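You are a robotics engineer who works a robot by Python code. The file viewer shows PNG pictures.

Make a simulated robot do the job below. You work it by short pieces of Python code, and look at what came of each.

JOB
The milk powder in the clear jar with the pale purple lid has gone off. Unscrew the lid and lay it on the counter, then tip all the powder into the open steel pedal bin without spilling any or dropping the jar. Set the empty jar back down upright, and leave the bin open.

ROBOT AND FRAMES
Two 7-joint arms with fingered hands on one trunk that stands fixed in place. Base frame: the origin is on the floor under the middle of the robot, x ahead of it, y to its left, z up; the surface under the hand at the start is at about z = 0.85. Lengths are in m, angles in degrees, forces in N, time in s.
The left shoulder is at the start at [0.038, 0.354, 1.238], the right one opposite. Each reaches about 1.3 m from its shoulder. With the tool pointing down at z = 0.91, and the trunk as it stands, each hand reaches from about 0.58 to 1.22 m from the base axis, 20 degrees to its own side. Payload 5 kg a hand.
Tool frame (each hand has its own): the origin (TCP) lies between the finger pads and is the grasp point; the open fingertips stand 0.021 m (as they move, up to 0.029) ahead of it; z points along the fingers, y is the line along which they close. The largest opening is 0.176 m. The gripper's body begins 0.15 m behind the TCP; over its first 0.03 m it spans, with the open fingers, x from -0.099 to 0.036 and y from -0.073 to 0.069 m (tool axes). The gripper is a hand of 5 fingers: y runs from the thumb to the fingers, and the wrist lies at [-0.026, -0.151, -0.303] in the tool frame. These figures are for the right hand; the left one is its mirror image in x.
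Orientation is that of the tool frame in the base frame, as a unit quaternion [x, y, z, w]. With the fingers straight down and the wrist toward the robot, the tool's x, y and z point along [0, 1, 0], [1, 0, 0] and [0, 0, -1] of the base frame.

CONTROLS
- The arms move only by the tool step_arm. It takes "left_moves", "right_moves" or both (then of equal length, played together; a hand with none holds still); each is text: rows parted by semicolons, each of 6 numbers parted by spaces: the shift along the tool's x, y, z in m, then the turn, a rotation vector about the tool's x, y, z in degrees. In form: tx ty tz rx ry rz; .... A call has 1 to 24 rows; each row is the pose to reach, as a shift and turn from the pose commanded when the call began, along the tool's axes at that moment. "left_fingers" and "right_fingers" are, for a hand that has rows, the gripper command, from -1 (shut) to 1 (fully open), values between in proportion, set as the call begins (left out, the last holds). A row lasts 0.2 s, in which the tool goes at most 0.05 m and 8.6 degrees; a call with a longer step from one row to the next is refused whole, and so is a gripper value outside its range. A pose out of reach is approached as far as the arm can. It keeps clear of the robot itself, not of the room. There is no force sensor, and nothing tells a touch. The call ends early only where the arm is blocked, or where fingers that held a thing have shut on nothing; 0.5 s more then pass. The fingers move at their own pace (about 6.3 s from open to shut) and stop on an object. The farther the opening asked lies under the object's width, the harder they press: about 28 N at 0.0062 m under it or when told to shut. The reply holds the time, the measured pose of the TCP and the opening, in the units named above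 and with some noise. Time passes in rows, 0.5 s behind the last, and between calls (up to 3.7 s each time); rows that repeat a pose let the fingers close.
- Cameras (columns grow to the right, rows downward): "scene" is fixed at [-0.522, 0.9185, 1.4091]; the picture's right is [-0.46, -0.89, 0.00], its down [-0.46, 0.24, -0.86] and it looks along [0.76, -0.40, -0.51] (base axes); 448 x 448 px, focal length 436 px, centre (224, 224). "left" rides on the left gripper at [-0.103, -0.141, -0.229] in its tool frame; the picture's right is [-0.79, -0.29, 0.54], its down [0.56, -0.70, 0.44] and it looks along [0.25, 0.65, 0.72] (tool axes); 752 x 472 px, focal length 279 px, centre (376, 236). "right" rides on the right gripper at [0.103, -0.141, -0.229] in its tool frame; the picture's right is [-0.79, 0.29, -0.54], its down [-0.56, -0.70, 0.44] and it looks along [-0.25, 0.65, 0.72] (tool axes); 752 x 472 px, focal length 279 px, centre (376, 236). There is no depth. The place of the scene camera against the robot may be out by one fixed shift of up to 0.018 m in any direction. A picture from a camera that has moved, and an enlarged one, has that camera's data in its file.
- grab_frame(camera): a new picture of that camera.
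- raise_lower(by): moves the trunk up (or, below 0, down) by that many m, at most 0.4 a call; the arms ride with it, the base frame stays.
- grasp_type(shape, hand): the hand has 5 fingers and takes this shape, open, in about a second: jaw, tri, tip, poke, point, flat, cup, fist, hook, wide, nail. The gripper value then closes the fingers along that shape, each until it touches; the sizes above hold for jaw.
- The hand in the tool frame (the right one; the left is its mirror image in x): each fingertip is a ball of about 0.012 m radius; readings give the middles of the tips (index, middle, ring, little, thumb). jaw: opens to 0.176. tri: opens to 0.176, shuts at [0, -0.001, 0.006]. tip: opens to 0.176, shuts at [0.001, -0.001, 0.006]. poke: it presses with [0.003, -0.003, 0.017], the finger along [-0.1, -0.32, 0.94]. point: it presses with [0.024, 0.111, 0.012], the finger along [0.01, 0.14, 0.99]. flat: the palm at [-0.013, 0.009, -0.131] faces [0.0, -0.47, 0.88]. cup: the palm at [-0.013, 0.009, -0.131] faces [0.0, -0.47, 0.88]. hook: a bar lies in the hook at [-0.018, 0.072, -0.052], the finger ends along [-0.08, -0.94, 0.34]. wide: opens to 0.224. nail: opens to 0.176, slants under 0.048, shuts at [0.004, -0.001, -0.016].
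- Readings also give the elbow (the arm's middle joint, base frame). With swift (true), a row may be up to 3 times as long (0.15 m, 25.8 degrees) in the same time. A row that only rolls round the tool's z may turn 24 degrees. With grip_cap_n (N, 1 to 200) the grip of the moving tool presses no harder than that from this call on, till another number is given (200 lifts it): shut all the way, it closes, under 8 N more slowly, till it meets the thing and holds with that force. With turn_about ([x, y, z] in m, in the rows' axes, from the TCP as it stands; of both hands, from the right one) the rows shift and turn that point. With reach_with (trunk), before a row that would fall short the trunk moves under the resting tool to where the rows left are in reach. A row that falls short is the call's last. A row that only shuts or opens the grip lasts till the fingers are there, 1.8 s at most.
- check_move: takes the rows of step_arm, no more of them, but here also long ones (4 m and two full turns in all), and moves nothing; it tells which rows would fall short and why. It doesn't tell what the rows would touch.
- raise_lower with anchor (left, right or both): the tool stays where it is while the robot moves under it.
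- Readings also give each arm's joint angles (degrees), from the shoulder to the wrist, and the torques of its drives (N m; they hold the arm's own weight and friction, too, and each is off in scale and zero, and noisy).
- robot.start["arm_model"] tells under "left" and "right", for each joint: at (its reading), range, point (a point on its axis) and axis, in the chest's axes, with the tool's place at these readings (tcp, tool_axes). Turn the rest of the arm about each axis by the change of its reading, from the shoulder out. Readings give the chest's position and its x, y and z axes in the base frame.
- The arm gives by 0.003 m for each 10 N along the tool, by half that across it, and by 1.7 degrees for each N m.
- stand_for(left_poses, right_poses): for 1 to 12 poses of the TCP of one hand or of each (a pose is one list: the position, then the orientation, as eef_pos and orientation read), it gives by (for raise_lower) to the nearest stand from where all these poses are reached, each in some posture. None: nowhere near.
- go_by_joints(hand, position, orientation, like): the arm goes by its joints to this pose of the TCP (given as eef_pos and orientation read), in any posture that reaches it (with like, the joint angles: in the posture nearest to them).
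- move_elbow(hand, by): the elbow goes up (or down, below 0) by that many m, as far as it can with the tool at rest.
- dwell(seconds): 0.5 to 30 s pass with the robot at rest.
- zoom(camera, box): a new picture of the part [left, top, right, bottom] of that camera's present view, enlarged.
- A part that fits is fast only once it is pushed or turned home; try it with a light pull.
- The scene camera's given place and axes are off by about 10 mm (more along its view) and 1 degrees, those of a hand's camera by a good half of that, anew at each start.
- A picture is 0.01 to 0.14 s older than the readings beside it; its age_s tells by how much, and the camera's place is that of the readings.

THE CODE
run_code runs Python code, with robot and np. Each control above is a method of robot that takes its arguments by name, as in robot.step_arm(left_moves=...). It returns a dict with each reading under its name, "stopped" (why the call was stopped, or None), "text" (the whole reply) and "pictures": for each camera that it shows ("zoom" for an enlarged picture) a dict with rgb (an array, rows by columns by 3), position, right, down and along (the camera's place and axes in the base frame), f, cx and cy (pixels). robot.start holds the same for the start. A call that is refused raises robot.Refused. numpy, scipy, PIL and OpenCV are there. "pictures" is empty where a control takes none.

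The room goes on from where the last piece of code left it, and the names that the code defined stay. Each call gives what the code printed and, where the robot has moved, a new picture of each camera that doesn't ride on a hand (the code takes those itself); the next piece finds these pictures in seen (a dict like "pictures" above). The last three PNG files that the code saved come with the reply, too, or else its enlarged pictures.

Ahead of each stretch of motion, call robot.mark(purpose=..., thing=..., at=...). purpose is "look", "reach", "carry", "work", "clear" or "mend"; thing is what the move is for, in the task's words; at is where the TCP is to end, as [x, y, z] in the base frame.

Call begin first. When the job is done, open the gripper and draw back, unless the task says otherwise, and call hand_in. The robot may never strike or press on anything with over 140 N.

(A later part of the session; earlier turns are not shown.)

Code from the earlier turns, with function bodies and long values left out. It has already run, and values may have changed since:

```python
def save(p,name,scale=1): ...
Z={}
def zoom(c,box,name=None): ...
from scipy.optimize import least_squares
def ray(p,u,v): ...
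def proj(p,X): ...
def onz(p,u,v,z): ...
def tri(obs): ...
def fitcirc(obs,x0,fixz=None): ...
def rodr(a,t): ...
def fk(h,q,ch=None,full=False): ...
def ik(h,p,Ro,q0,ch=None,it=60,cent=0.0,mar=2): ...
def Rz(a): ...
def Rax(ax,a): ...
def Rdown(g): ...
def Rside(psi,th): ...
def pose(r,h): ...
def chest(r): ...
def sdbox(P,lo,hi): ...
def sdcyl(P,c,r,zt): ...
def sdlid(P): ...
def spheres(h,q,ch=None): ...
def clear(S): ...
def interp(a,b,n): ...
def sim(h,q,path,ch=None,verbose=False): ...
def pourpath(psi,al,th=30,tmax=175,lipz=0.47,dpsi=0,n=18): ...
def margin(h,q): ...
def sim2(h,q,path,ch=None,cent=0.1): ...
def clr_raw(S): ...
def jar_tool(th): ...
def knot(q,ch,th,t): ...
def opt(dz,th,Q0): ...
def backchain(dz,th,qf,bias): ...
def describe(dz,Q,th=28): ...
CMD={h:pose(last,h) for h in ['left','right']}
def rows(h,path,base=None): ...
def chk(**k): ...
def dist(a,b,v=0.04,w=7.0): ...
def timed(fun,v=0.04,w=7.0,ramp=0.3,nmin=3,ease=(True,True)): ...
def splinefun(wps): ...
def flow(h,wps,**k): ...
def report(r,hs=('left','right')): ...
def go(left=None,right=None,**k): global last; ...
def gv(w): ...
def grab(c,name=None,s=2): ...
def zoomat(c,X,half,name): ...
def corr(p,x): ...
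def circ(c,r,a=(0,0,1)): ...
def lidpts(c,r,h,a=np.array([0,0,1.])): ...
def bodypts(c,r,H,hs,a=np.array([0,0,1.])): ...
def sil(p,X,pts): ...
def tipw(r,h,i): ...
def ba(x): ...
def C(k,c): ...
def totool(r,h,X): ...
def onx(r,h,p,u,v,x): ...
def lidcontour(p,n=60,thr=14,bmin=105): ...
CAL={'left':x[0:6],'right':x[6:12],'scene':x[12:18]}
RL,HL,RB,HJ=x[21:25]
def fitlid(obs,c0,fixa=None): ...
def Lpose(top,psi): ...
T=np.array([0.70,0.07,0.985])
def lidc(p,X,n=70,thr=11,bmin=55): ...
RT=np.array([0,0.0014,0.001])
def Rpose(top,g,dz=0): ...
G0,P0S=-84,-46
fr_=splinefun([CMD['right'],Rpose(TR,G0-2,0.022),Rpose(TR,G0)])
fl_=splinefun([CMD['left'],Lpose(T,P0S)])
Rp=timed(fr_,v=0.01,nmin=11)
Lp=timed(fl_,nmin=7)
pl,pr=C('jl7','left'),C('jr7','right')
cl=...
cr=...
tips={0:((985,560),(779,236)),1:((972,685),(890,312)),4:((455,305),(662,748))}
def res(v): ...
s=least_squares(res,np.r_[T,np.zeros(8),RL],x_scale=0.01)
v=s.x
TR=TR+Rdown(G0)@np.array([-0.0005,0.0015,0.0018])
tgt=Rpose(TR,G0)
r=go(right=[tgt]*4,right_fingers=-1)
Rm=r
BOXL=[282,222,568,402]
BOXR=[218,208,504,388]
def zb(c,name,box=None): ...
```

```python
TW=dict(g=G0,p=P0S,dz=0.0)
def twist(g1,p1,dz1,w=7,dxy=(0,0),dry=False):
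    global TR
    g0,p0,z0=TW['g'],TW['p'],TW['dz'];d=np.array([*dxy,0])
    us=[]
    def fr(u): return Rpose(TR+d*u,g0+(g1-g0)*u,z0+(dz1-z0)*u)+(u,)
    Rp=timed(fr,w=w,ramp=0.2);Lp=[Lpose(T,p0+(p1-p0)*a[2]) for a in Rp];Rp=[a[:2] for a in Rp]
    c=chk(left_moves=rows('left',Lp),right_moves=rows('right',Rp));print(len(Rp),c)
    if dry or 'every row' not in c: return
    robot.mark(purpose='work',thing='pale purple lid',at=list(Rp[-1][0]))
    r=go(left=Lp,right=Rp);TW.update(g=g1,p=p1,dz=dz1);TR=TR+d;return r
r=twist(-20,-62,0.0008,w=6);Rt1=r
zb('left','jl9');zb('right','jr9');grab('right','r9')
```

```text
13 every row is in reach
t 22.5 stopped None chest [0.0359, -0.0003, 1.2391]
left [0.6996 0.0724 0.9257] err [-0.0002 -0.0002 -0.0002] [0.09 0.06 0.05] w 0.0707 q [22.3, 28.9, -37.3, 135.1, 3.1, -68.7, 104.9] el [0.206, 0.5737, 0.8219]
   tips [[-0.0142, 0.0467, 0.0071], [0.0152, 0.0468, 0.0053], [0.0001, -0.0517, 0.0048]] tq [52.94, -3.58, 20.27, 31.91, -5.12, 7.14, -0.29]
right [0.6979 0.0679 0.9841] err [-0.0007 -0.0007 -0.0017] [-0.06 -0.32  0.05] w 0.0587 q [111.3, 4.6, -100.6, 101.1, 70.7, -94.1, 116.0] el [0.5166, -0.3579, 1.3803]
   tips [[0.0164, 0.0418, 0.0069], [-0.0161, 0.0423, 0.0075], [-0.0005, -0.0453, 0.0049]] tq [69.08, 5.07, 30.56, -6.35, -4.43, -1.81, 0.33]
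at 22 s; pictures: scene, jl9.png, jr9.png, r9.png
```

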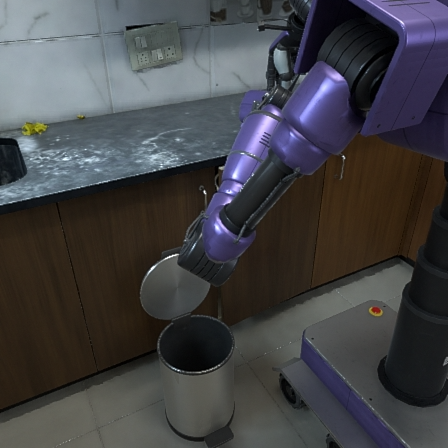

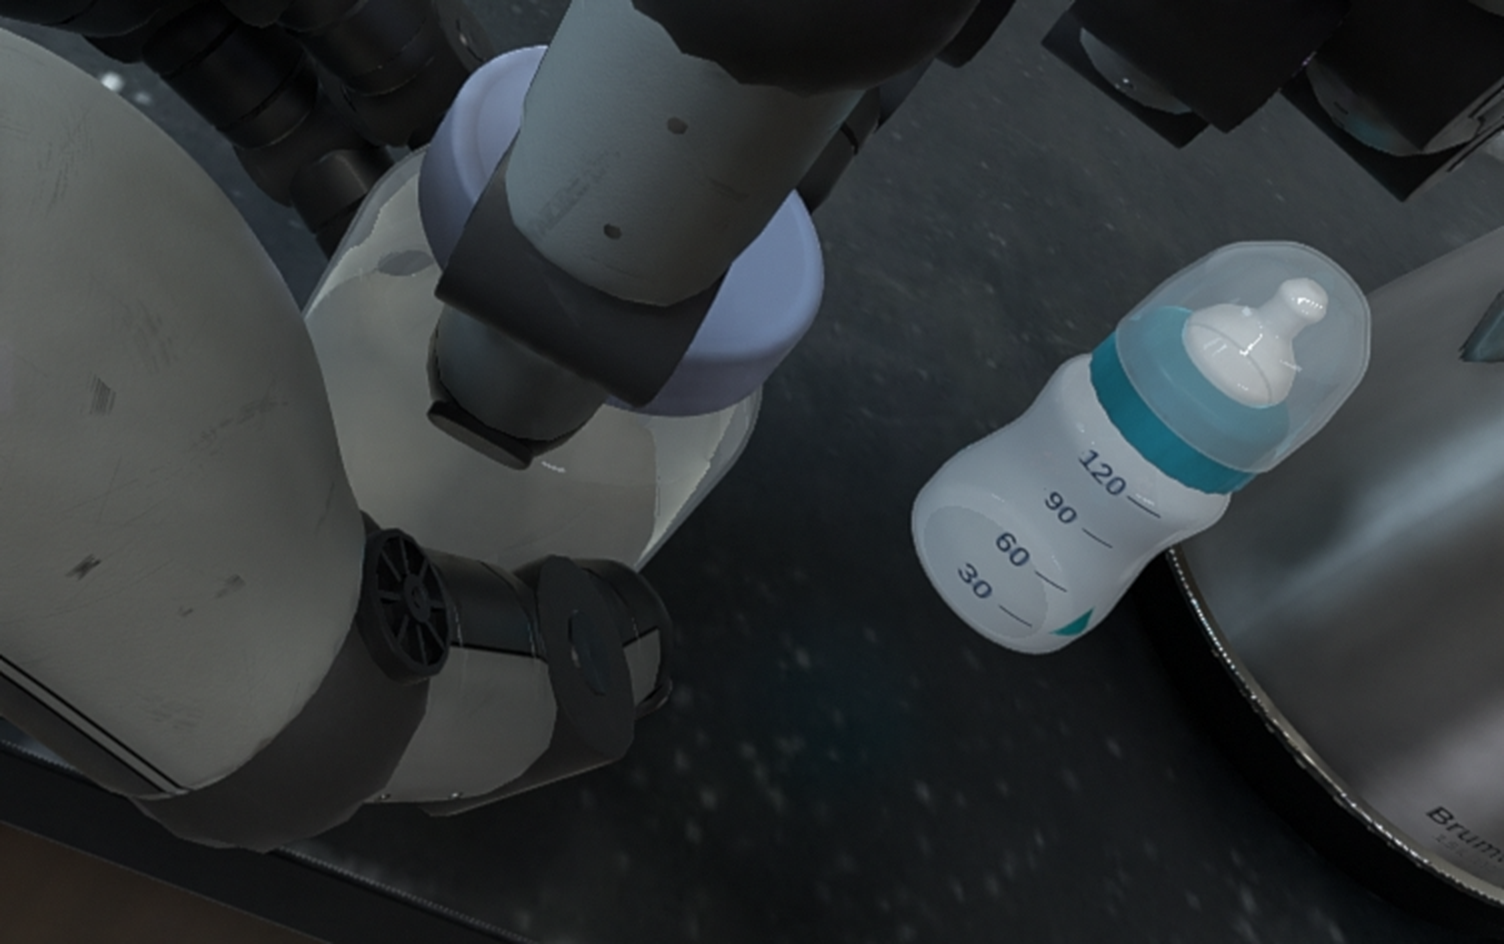

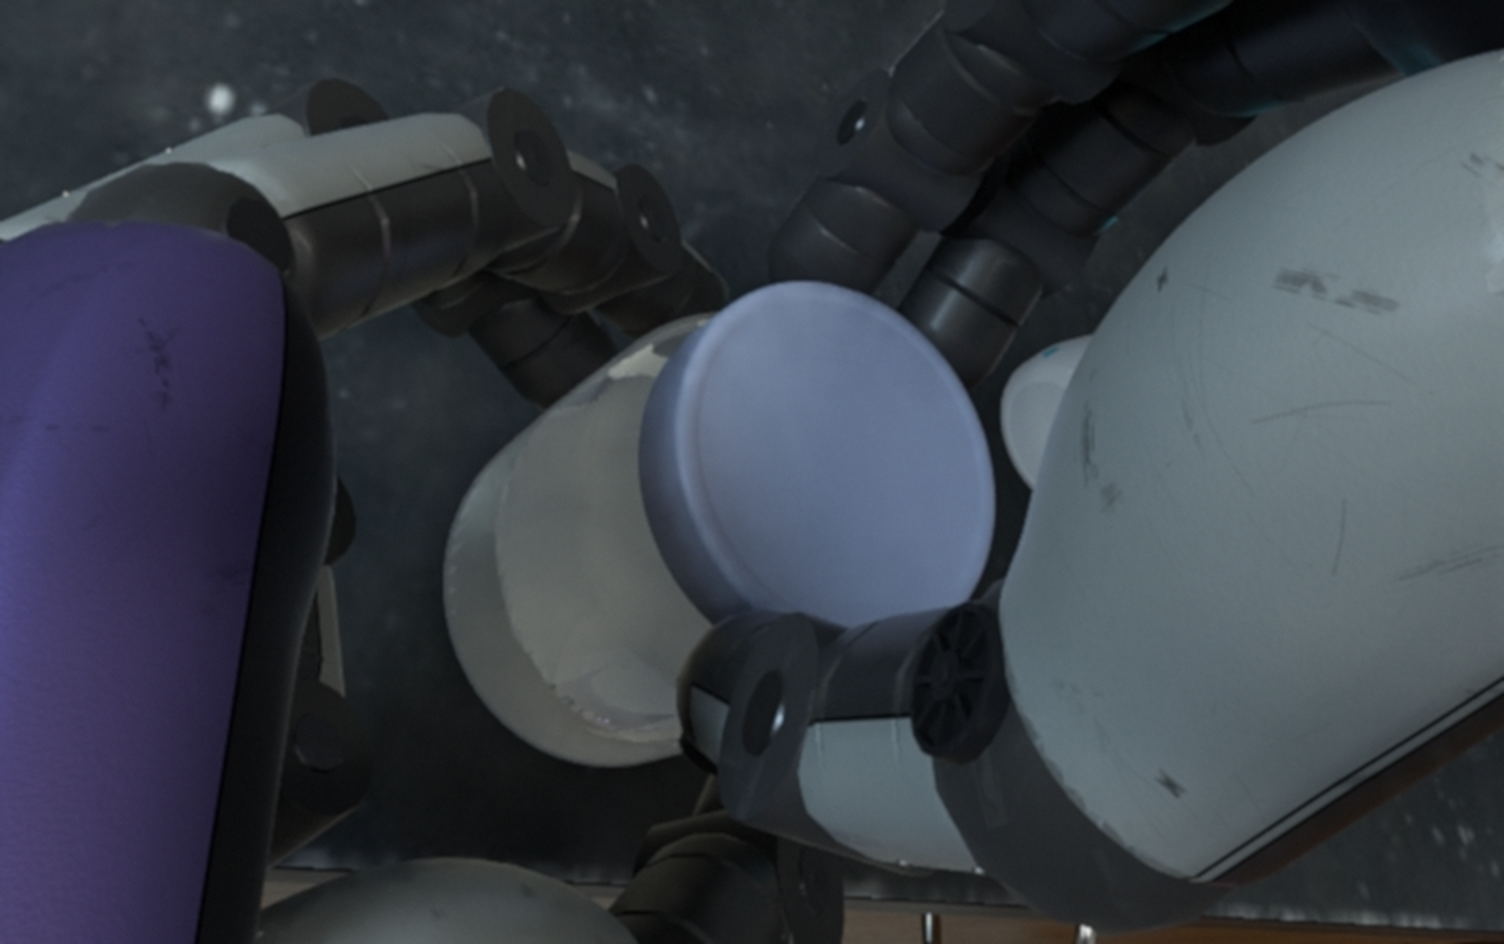

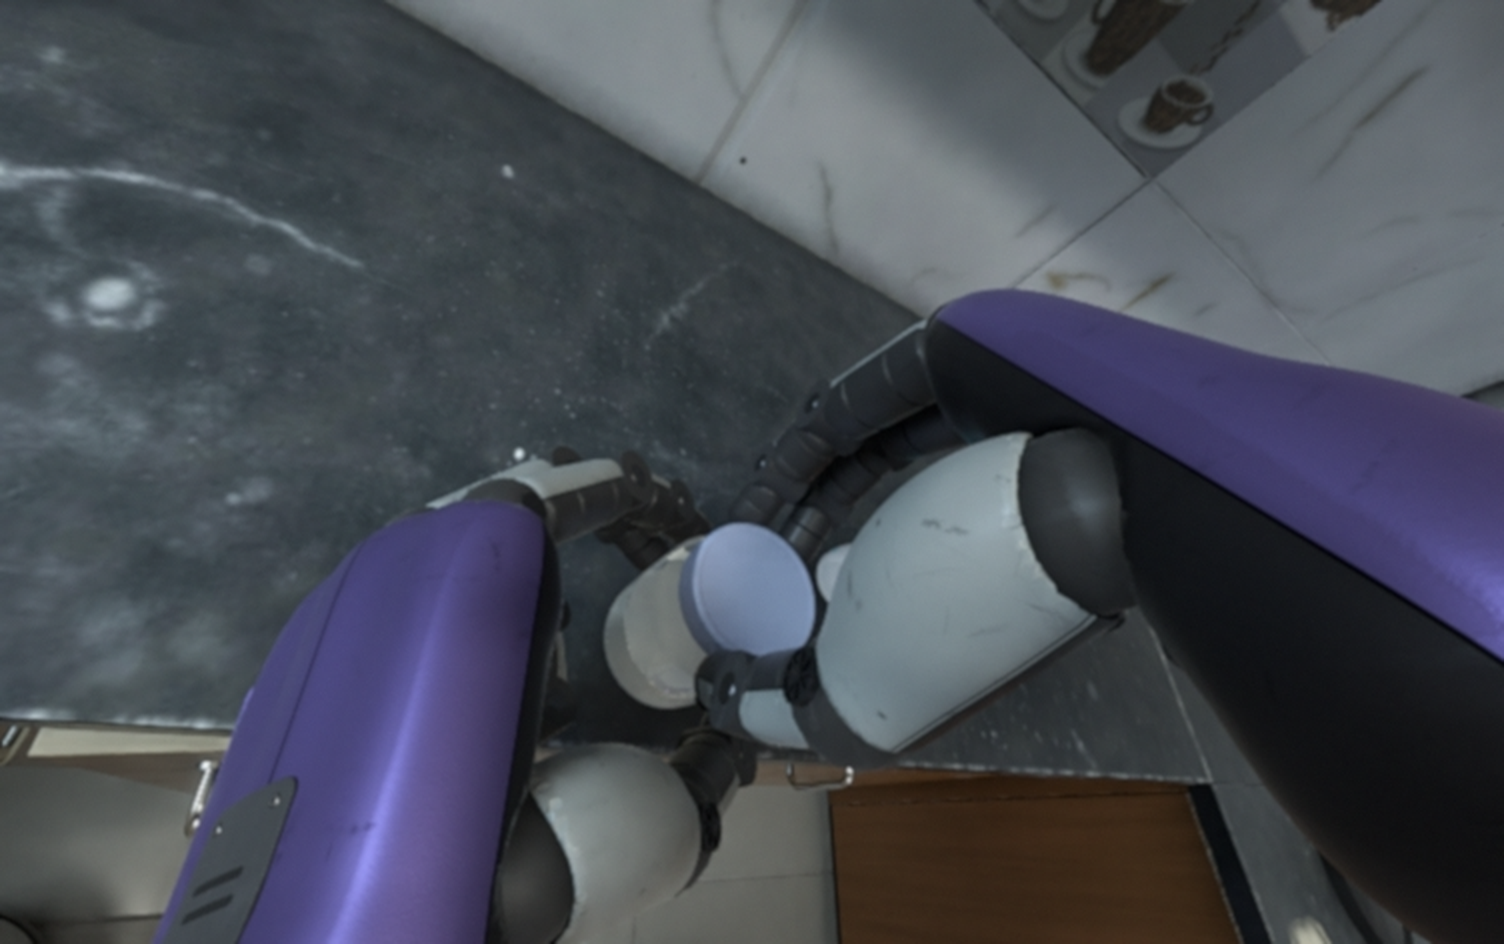

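```python
BOXL=[250,200,536,380]
r=twist(92,-90,0.003,w=7.5);Rt2=r
zb('left','jl10');zb('right','jr10');grab('right','r10')
```

```text
18 every row is in reach
t 26.5 stopped None chest [0.0362, -0.0001, 1.2392]
left [0.7002 0.0718 0.9262] err [-0.0009 -0.0006  0.0003] [ 0.02 -0.03  0.11] w 0.0709 q [35.7, 45.8, -42.2, 122.7, 48.4, -41.0, 79.6] el [0.2539, 0.6944, 0.9396]
   tips [[-0.0142, 0.0467, 0.0071], [0.0152, 0.0468, 0.0053], [-0.0026, -0.0519, 0.0049]] tq [61.03, 4.42, 33.05, 24.89, -1.67, 8.27, -0.12]
right [0.698  0.0675 0.9855] err [-0.002   0.0007 -0.0025] [ 0.   -0.23  0.18] w 0.0591 q [97.7, 21.2, -87.9, 90.5, 108.2, -59.2, -26.8] el [0.5201, -0.5023, 1.2705]
   tips [[0.0155, 0.0425, 0.0071], [-0.0161, 0.0423, 0.0075], [-0.0002, -0.0447, 0.0048]] tq [74.32, 1.31, 39.7, -0.57, 2.1, 4.24, 0.12]
at 26 s; pictures: scene, jl10.png, jr10.png, r10.png
```

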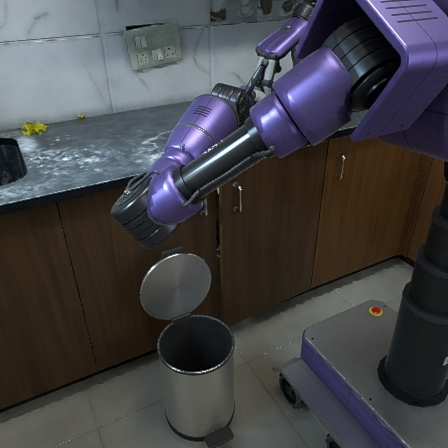

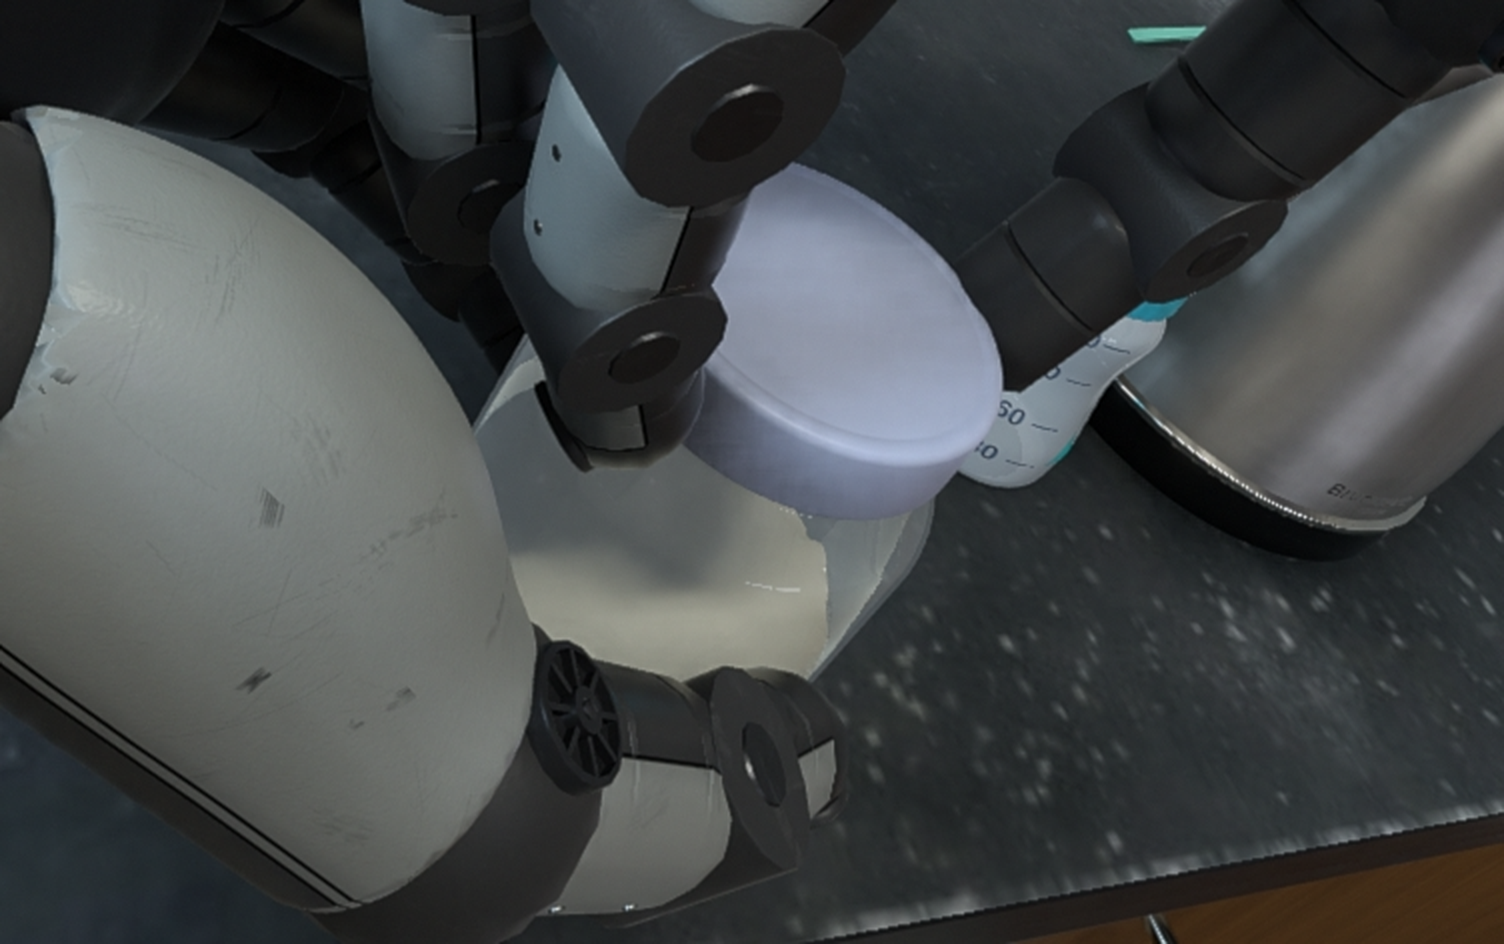

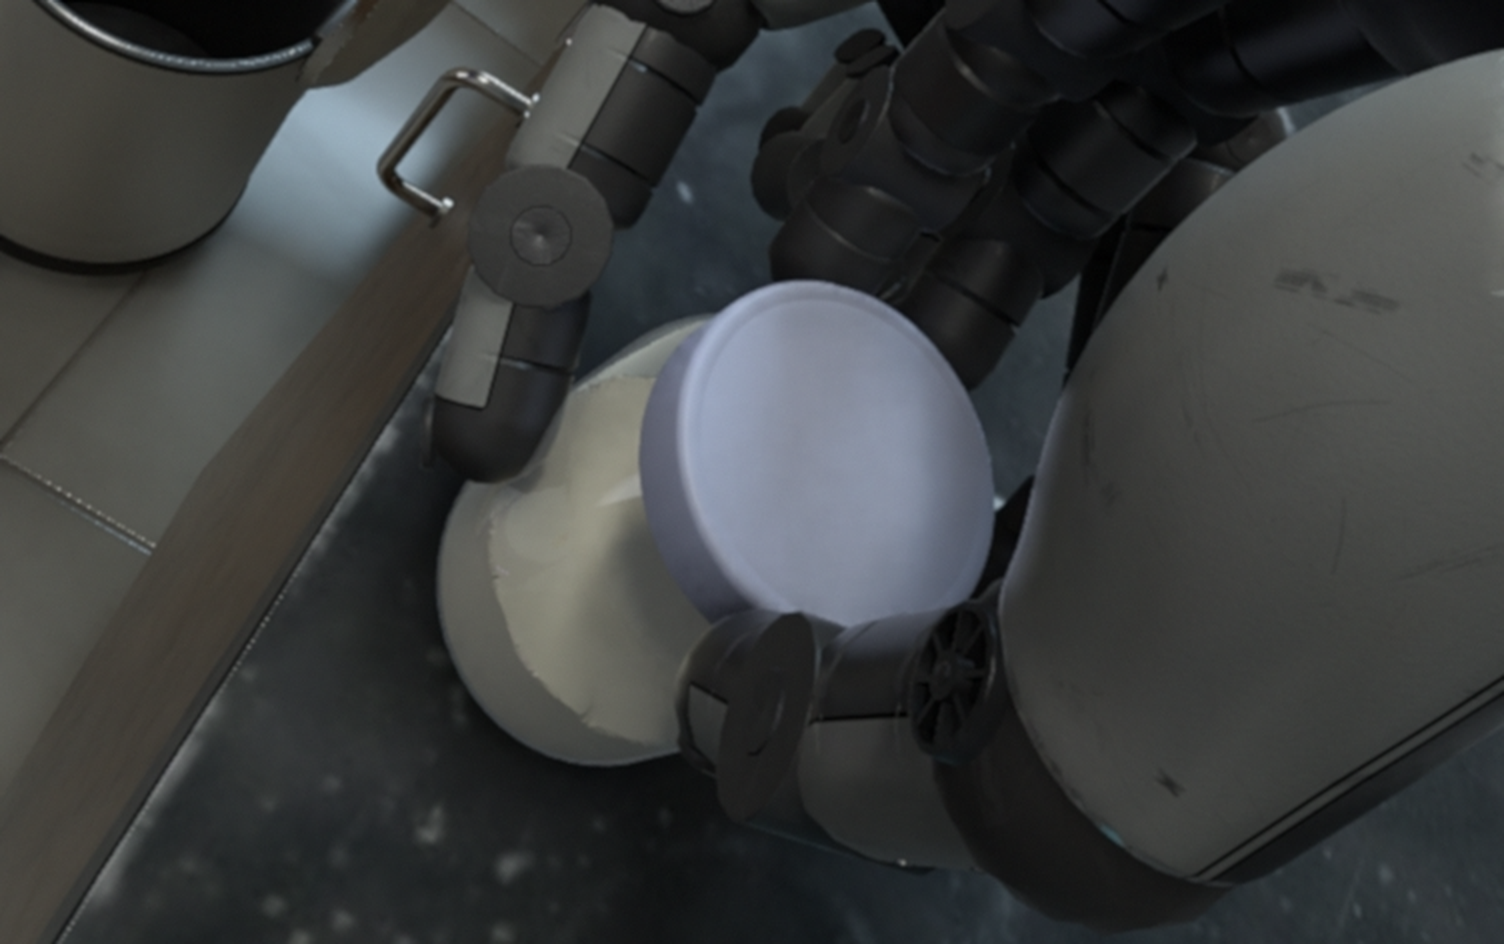

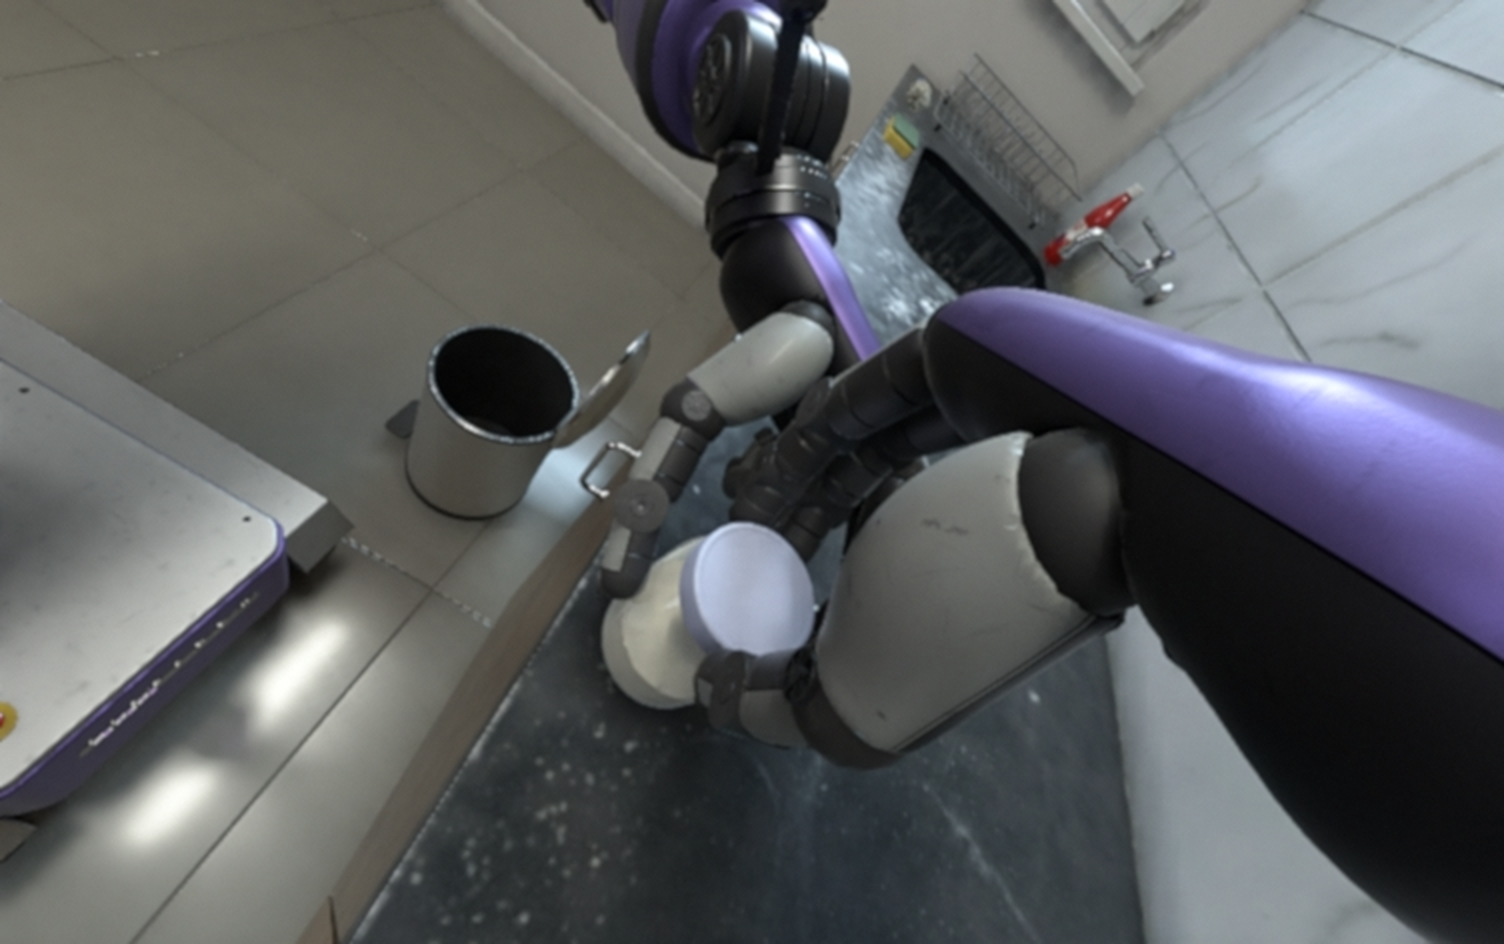

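```python
for g,p in [(165,-120),(172,-125),(178,-135),(175,-145),(185,-150)]: twist(g,p,0.007,dry=True)
zb('right','br10',[170,150,370,275]);zb('scene','bs10',[120,235,260,375])
```

```text
13 every row is in reach
14 every row is in reach
15 every row is in reach
14 every row is in reach
16 every row is in reach
at 26 s; pictures: scene, br10.png, bs10.png
```

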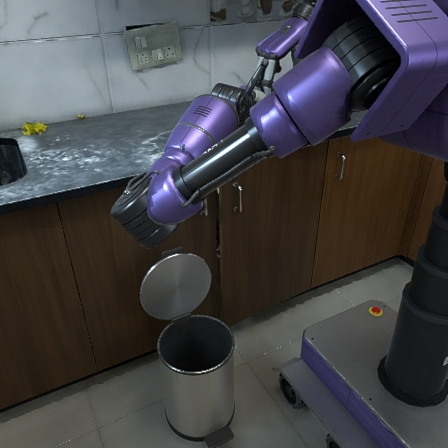

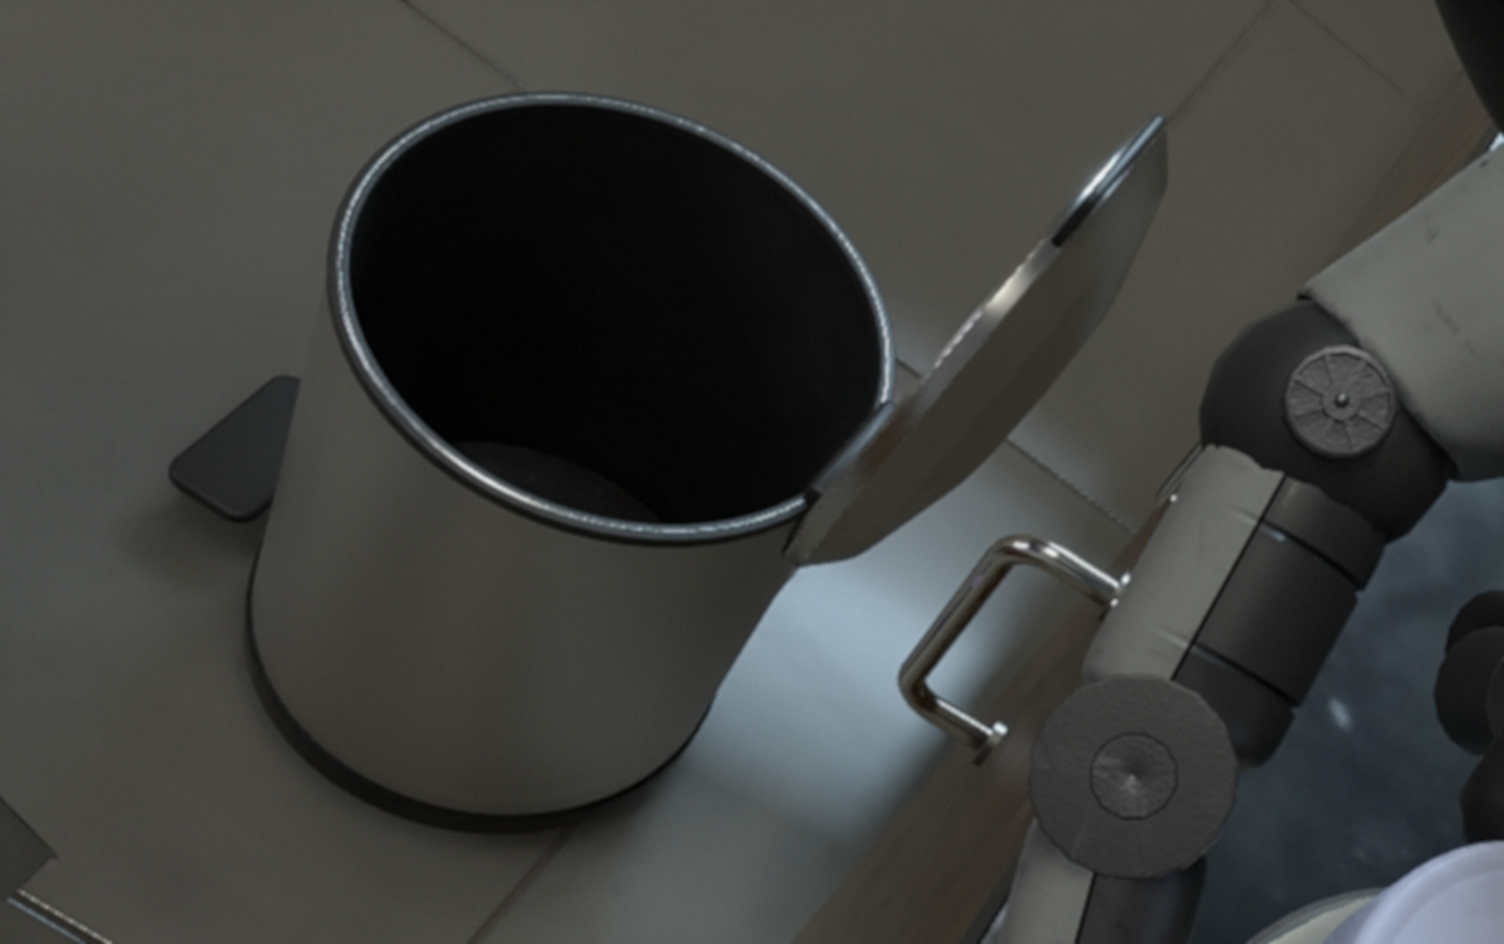

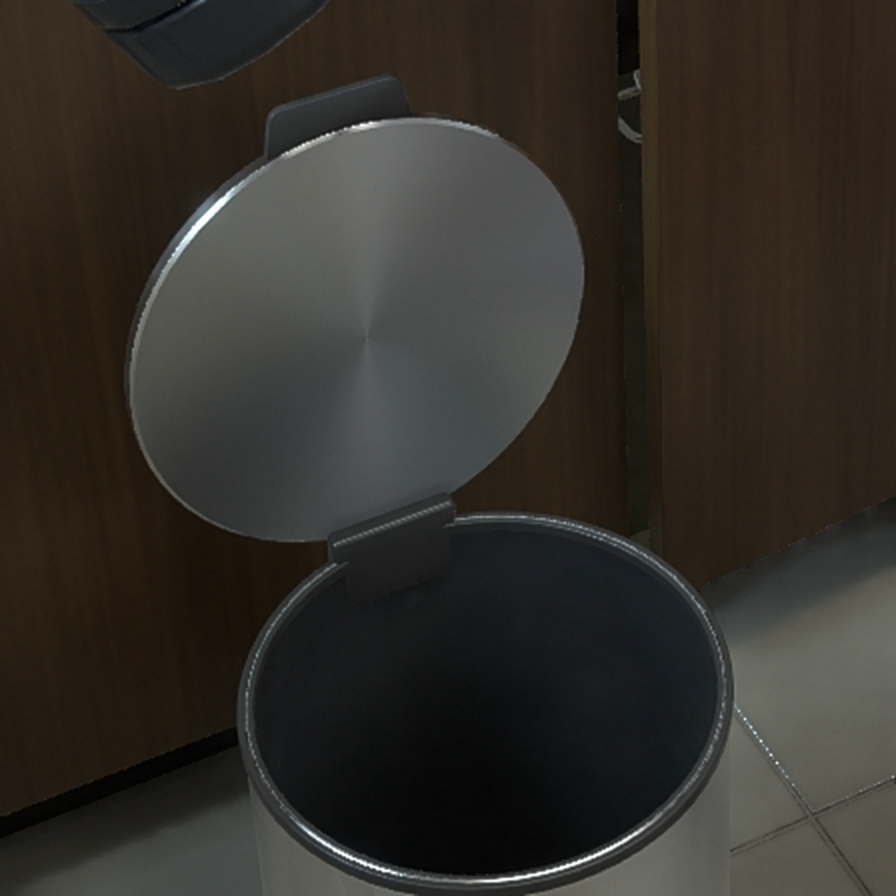

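```python
r=twist(168,-118,0.007,w=7.5);Rt3=r
zb('left','jl11');zb('right','jr11');zoomat('scene',T,40,'js11')
```

```text
12 every row is in reach
t 29.3 stopped None chest [0.0359, -0.0001, 1.2385]
left [0.7012 0.0719 0.926 ] err [-0.0008  0.0003  0.0001] [-0.13 -0.19 -0.03] w 0.0699 q [49.4, 42.6, -48.1, 101.1, 102.8, -48.6, 23.8] el [0.3269, 0.6726, 0.9833]
   tips [[-0.0142, 0.0467, 0.0071], [0.0144, 0.0467, 0.0068], [-0.0026, -0.0519, 0.0049]] tq [69.38, 3.78, 33.06, 20.49, 2.99, 4.68, -0.63]
right [0.6995 0.07   0.9895] err [-0.0018  0.0021 -0.0025] [ 0.31 -0.2   0.14] w 0.0591 q [97.0, -3.4, -85.9, 50.5, 124.5, -107.6, -107.3] el [0.5336, -0.2857, 1.2663]
   tips [[0.0155, 0.0425, 0.0071], [-0.0161, 0.0423, 0.0075], [-0.0002, -0.0447, 0.0048]] tq [81.68, 3.42, 27.99, 0.08, 4.82, -1.96, 0.34]
at 29 s; pictures: scene, jl11.png, jr11.png, js11.png
```

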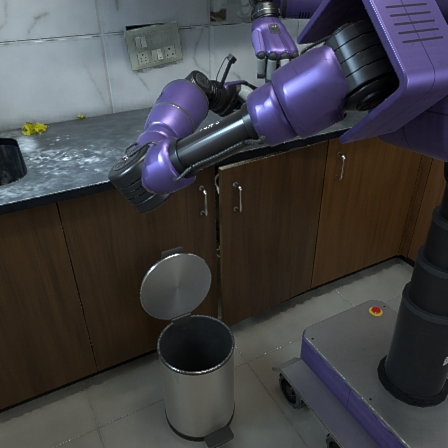

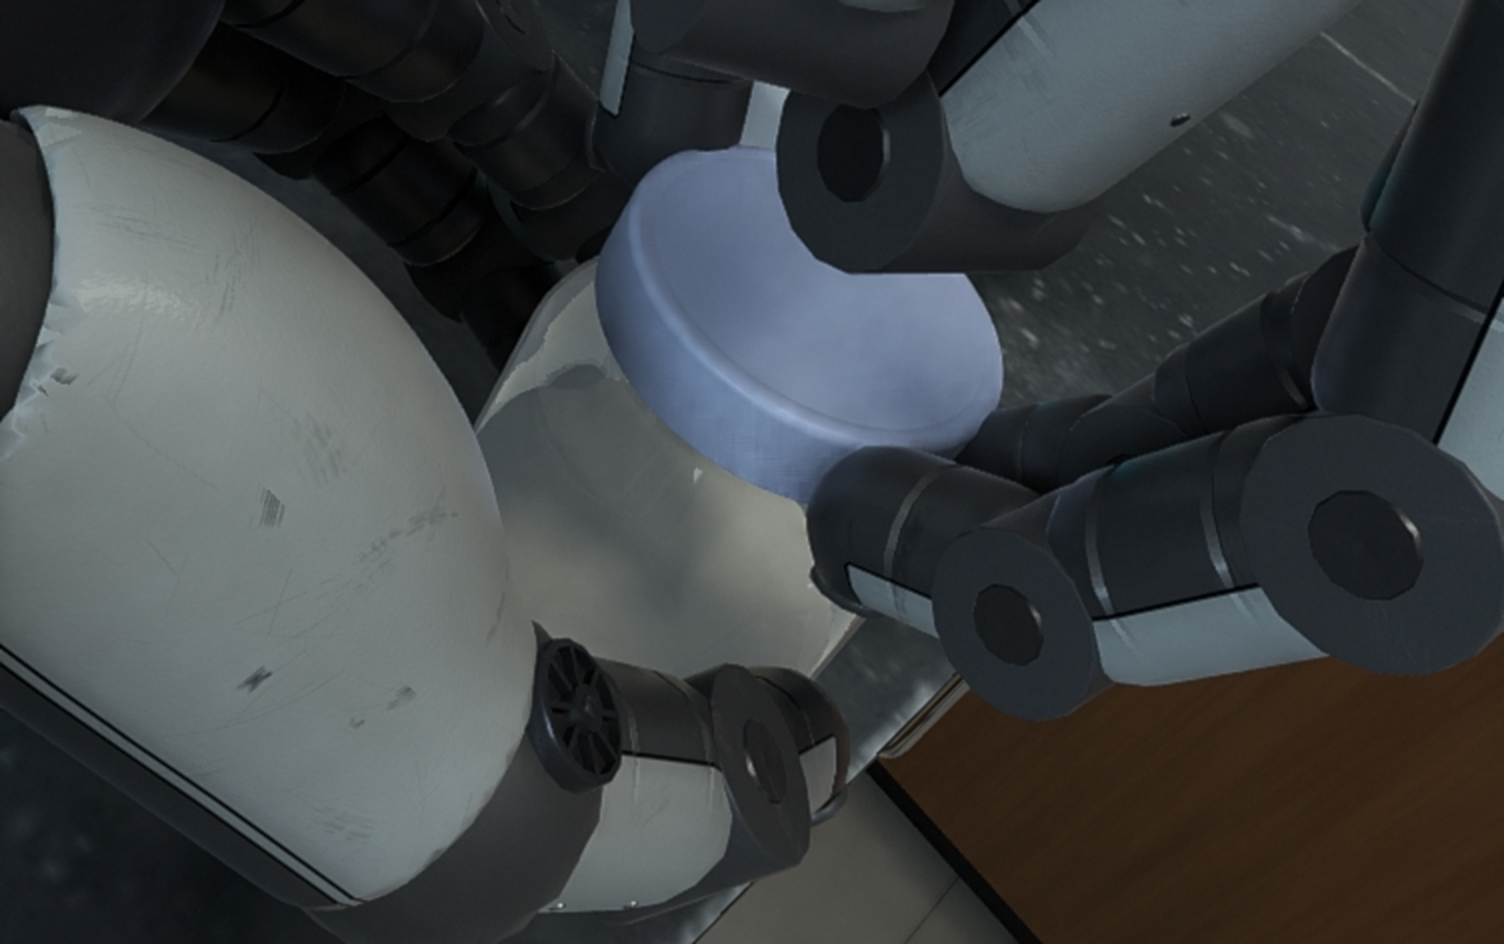

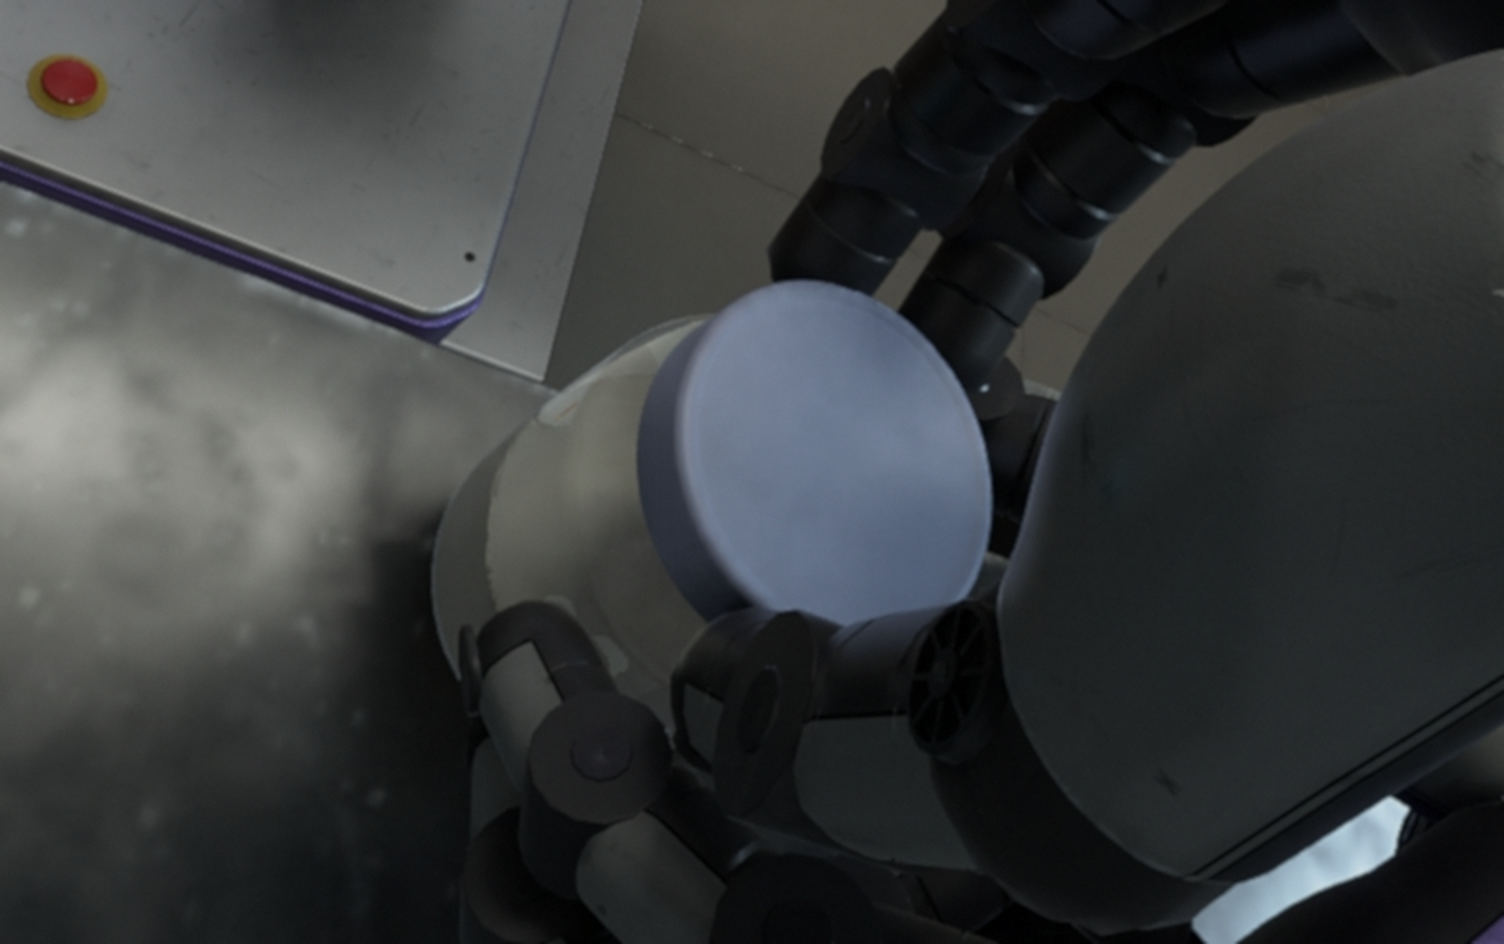

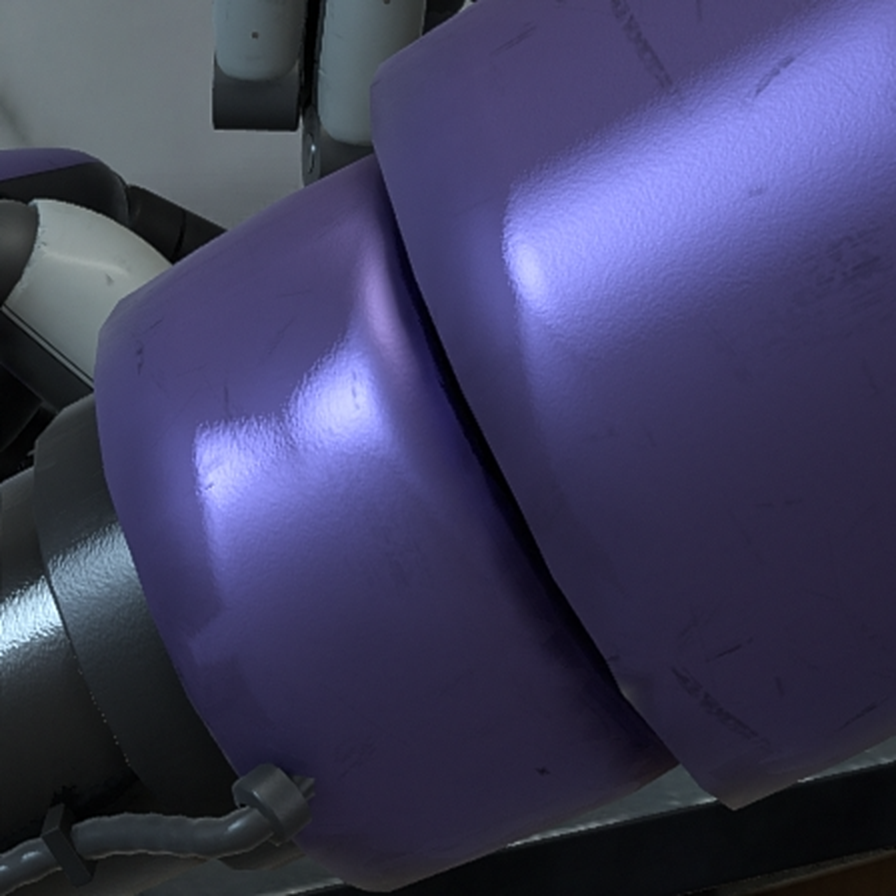

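```python
robot.mark(purpose='work',thing='pale purple lid',at=list(Rpose(TR,172,0.012)[0]))
r=go(right=flow('right',[Rpose(TR,172,0.012)],v=0.003));report(r,['left']);Rt4=r
zb('left','jl12');zb('right','jr12')
```

```text
t 30.4 stopped None chest [0.035, -0.0001, 1.2431]
right [0.7014 0.0694 0.9934] err [ 0.0001  0.0014 -0.0036] [ 0.09  0.08 -0.03] w 0.0592 q [99.1, -5.2, -90.9, 47.7, 127.9, -108.6, -112.9] el [0.5305, -0.2738, 1.2909]
   tips [[0.0155, 0.0425, 0.0071], [-0.0161, 0.0423, 0.0075], [-0.0002, -0.0447, 0.0048]] tq [82.78, 5.52, 26.9, -2.29, 4.74, -3.15, 0.63]
t 30.4 stopped None chest [0.035, -0.0001, 1.2431]
left [0.7017 0.071  0.9319] err [-0.0003 -0.0006  0.006 ] [-0.23 -0.13 -0.15] w 0.07 q [49.2, 42.5, -48.1, 100.8, 103.0, -48.5, 23.4] el [0.3289, 0.6711, 0.9855]
   tips [[-0.0157, 0.048, 0.007], [0.0147, 0.048, 0.0073], [-0.0029, -0.0514, 0.0049]] tq [63.04, 4.71, 27.89, 19.77, 1.91, 3.26, -1.15]
at 30 s; pictures: scene, jl12.png, jr12.png
```

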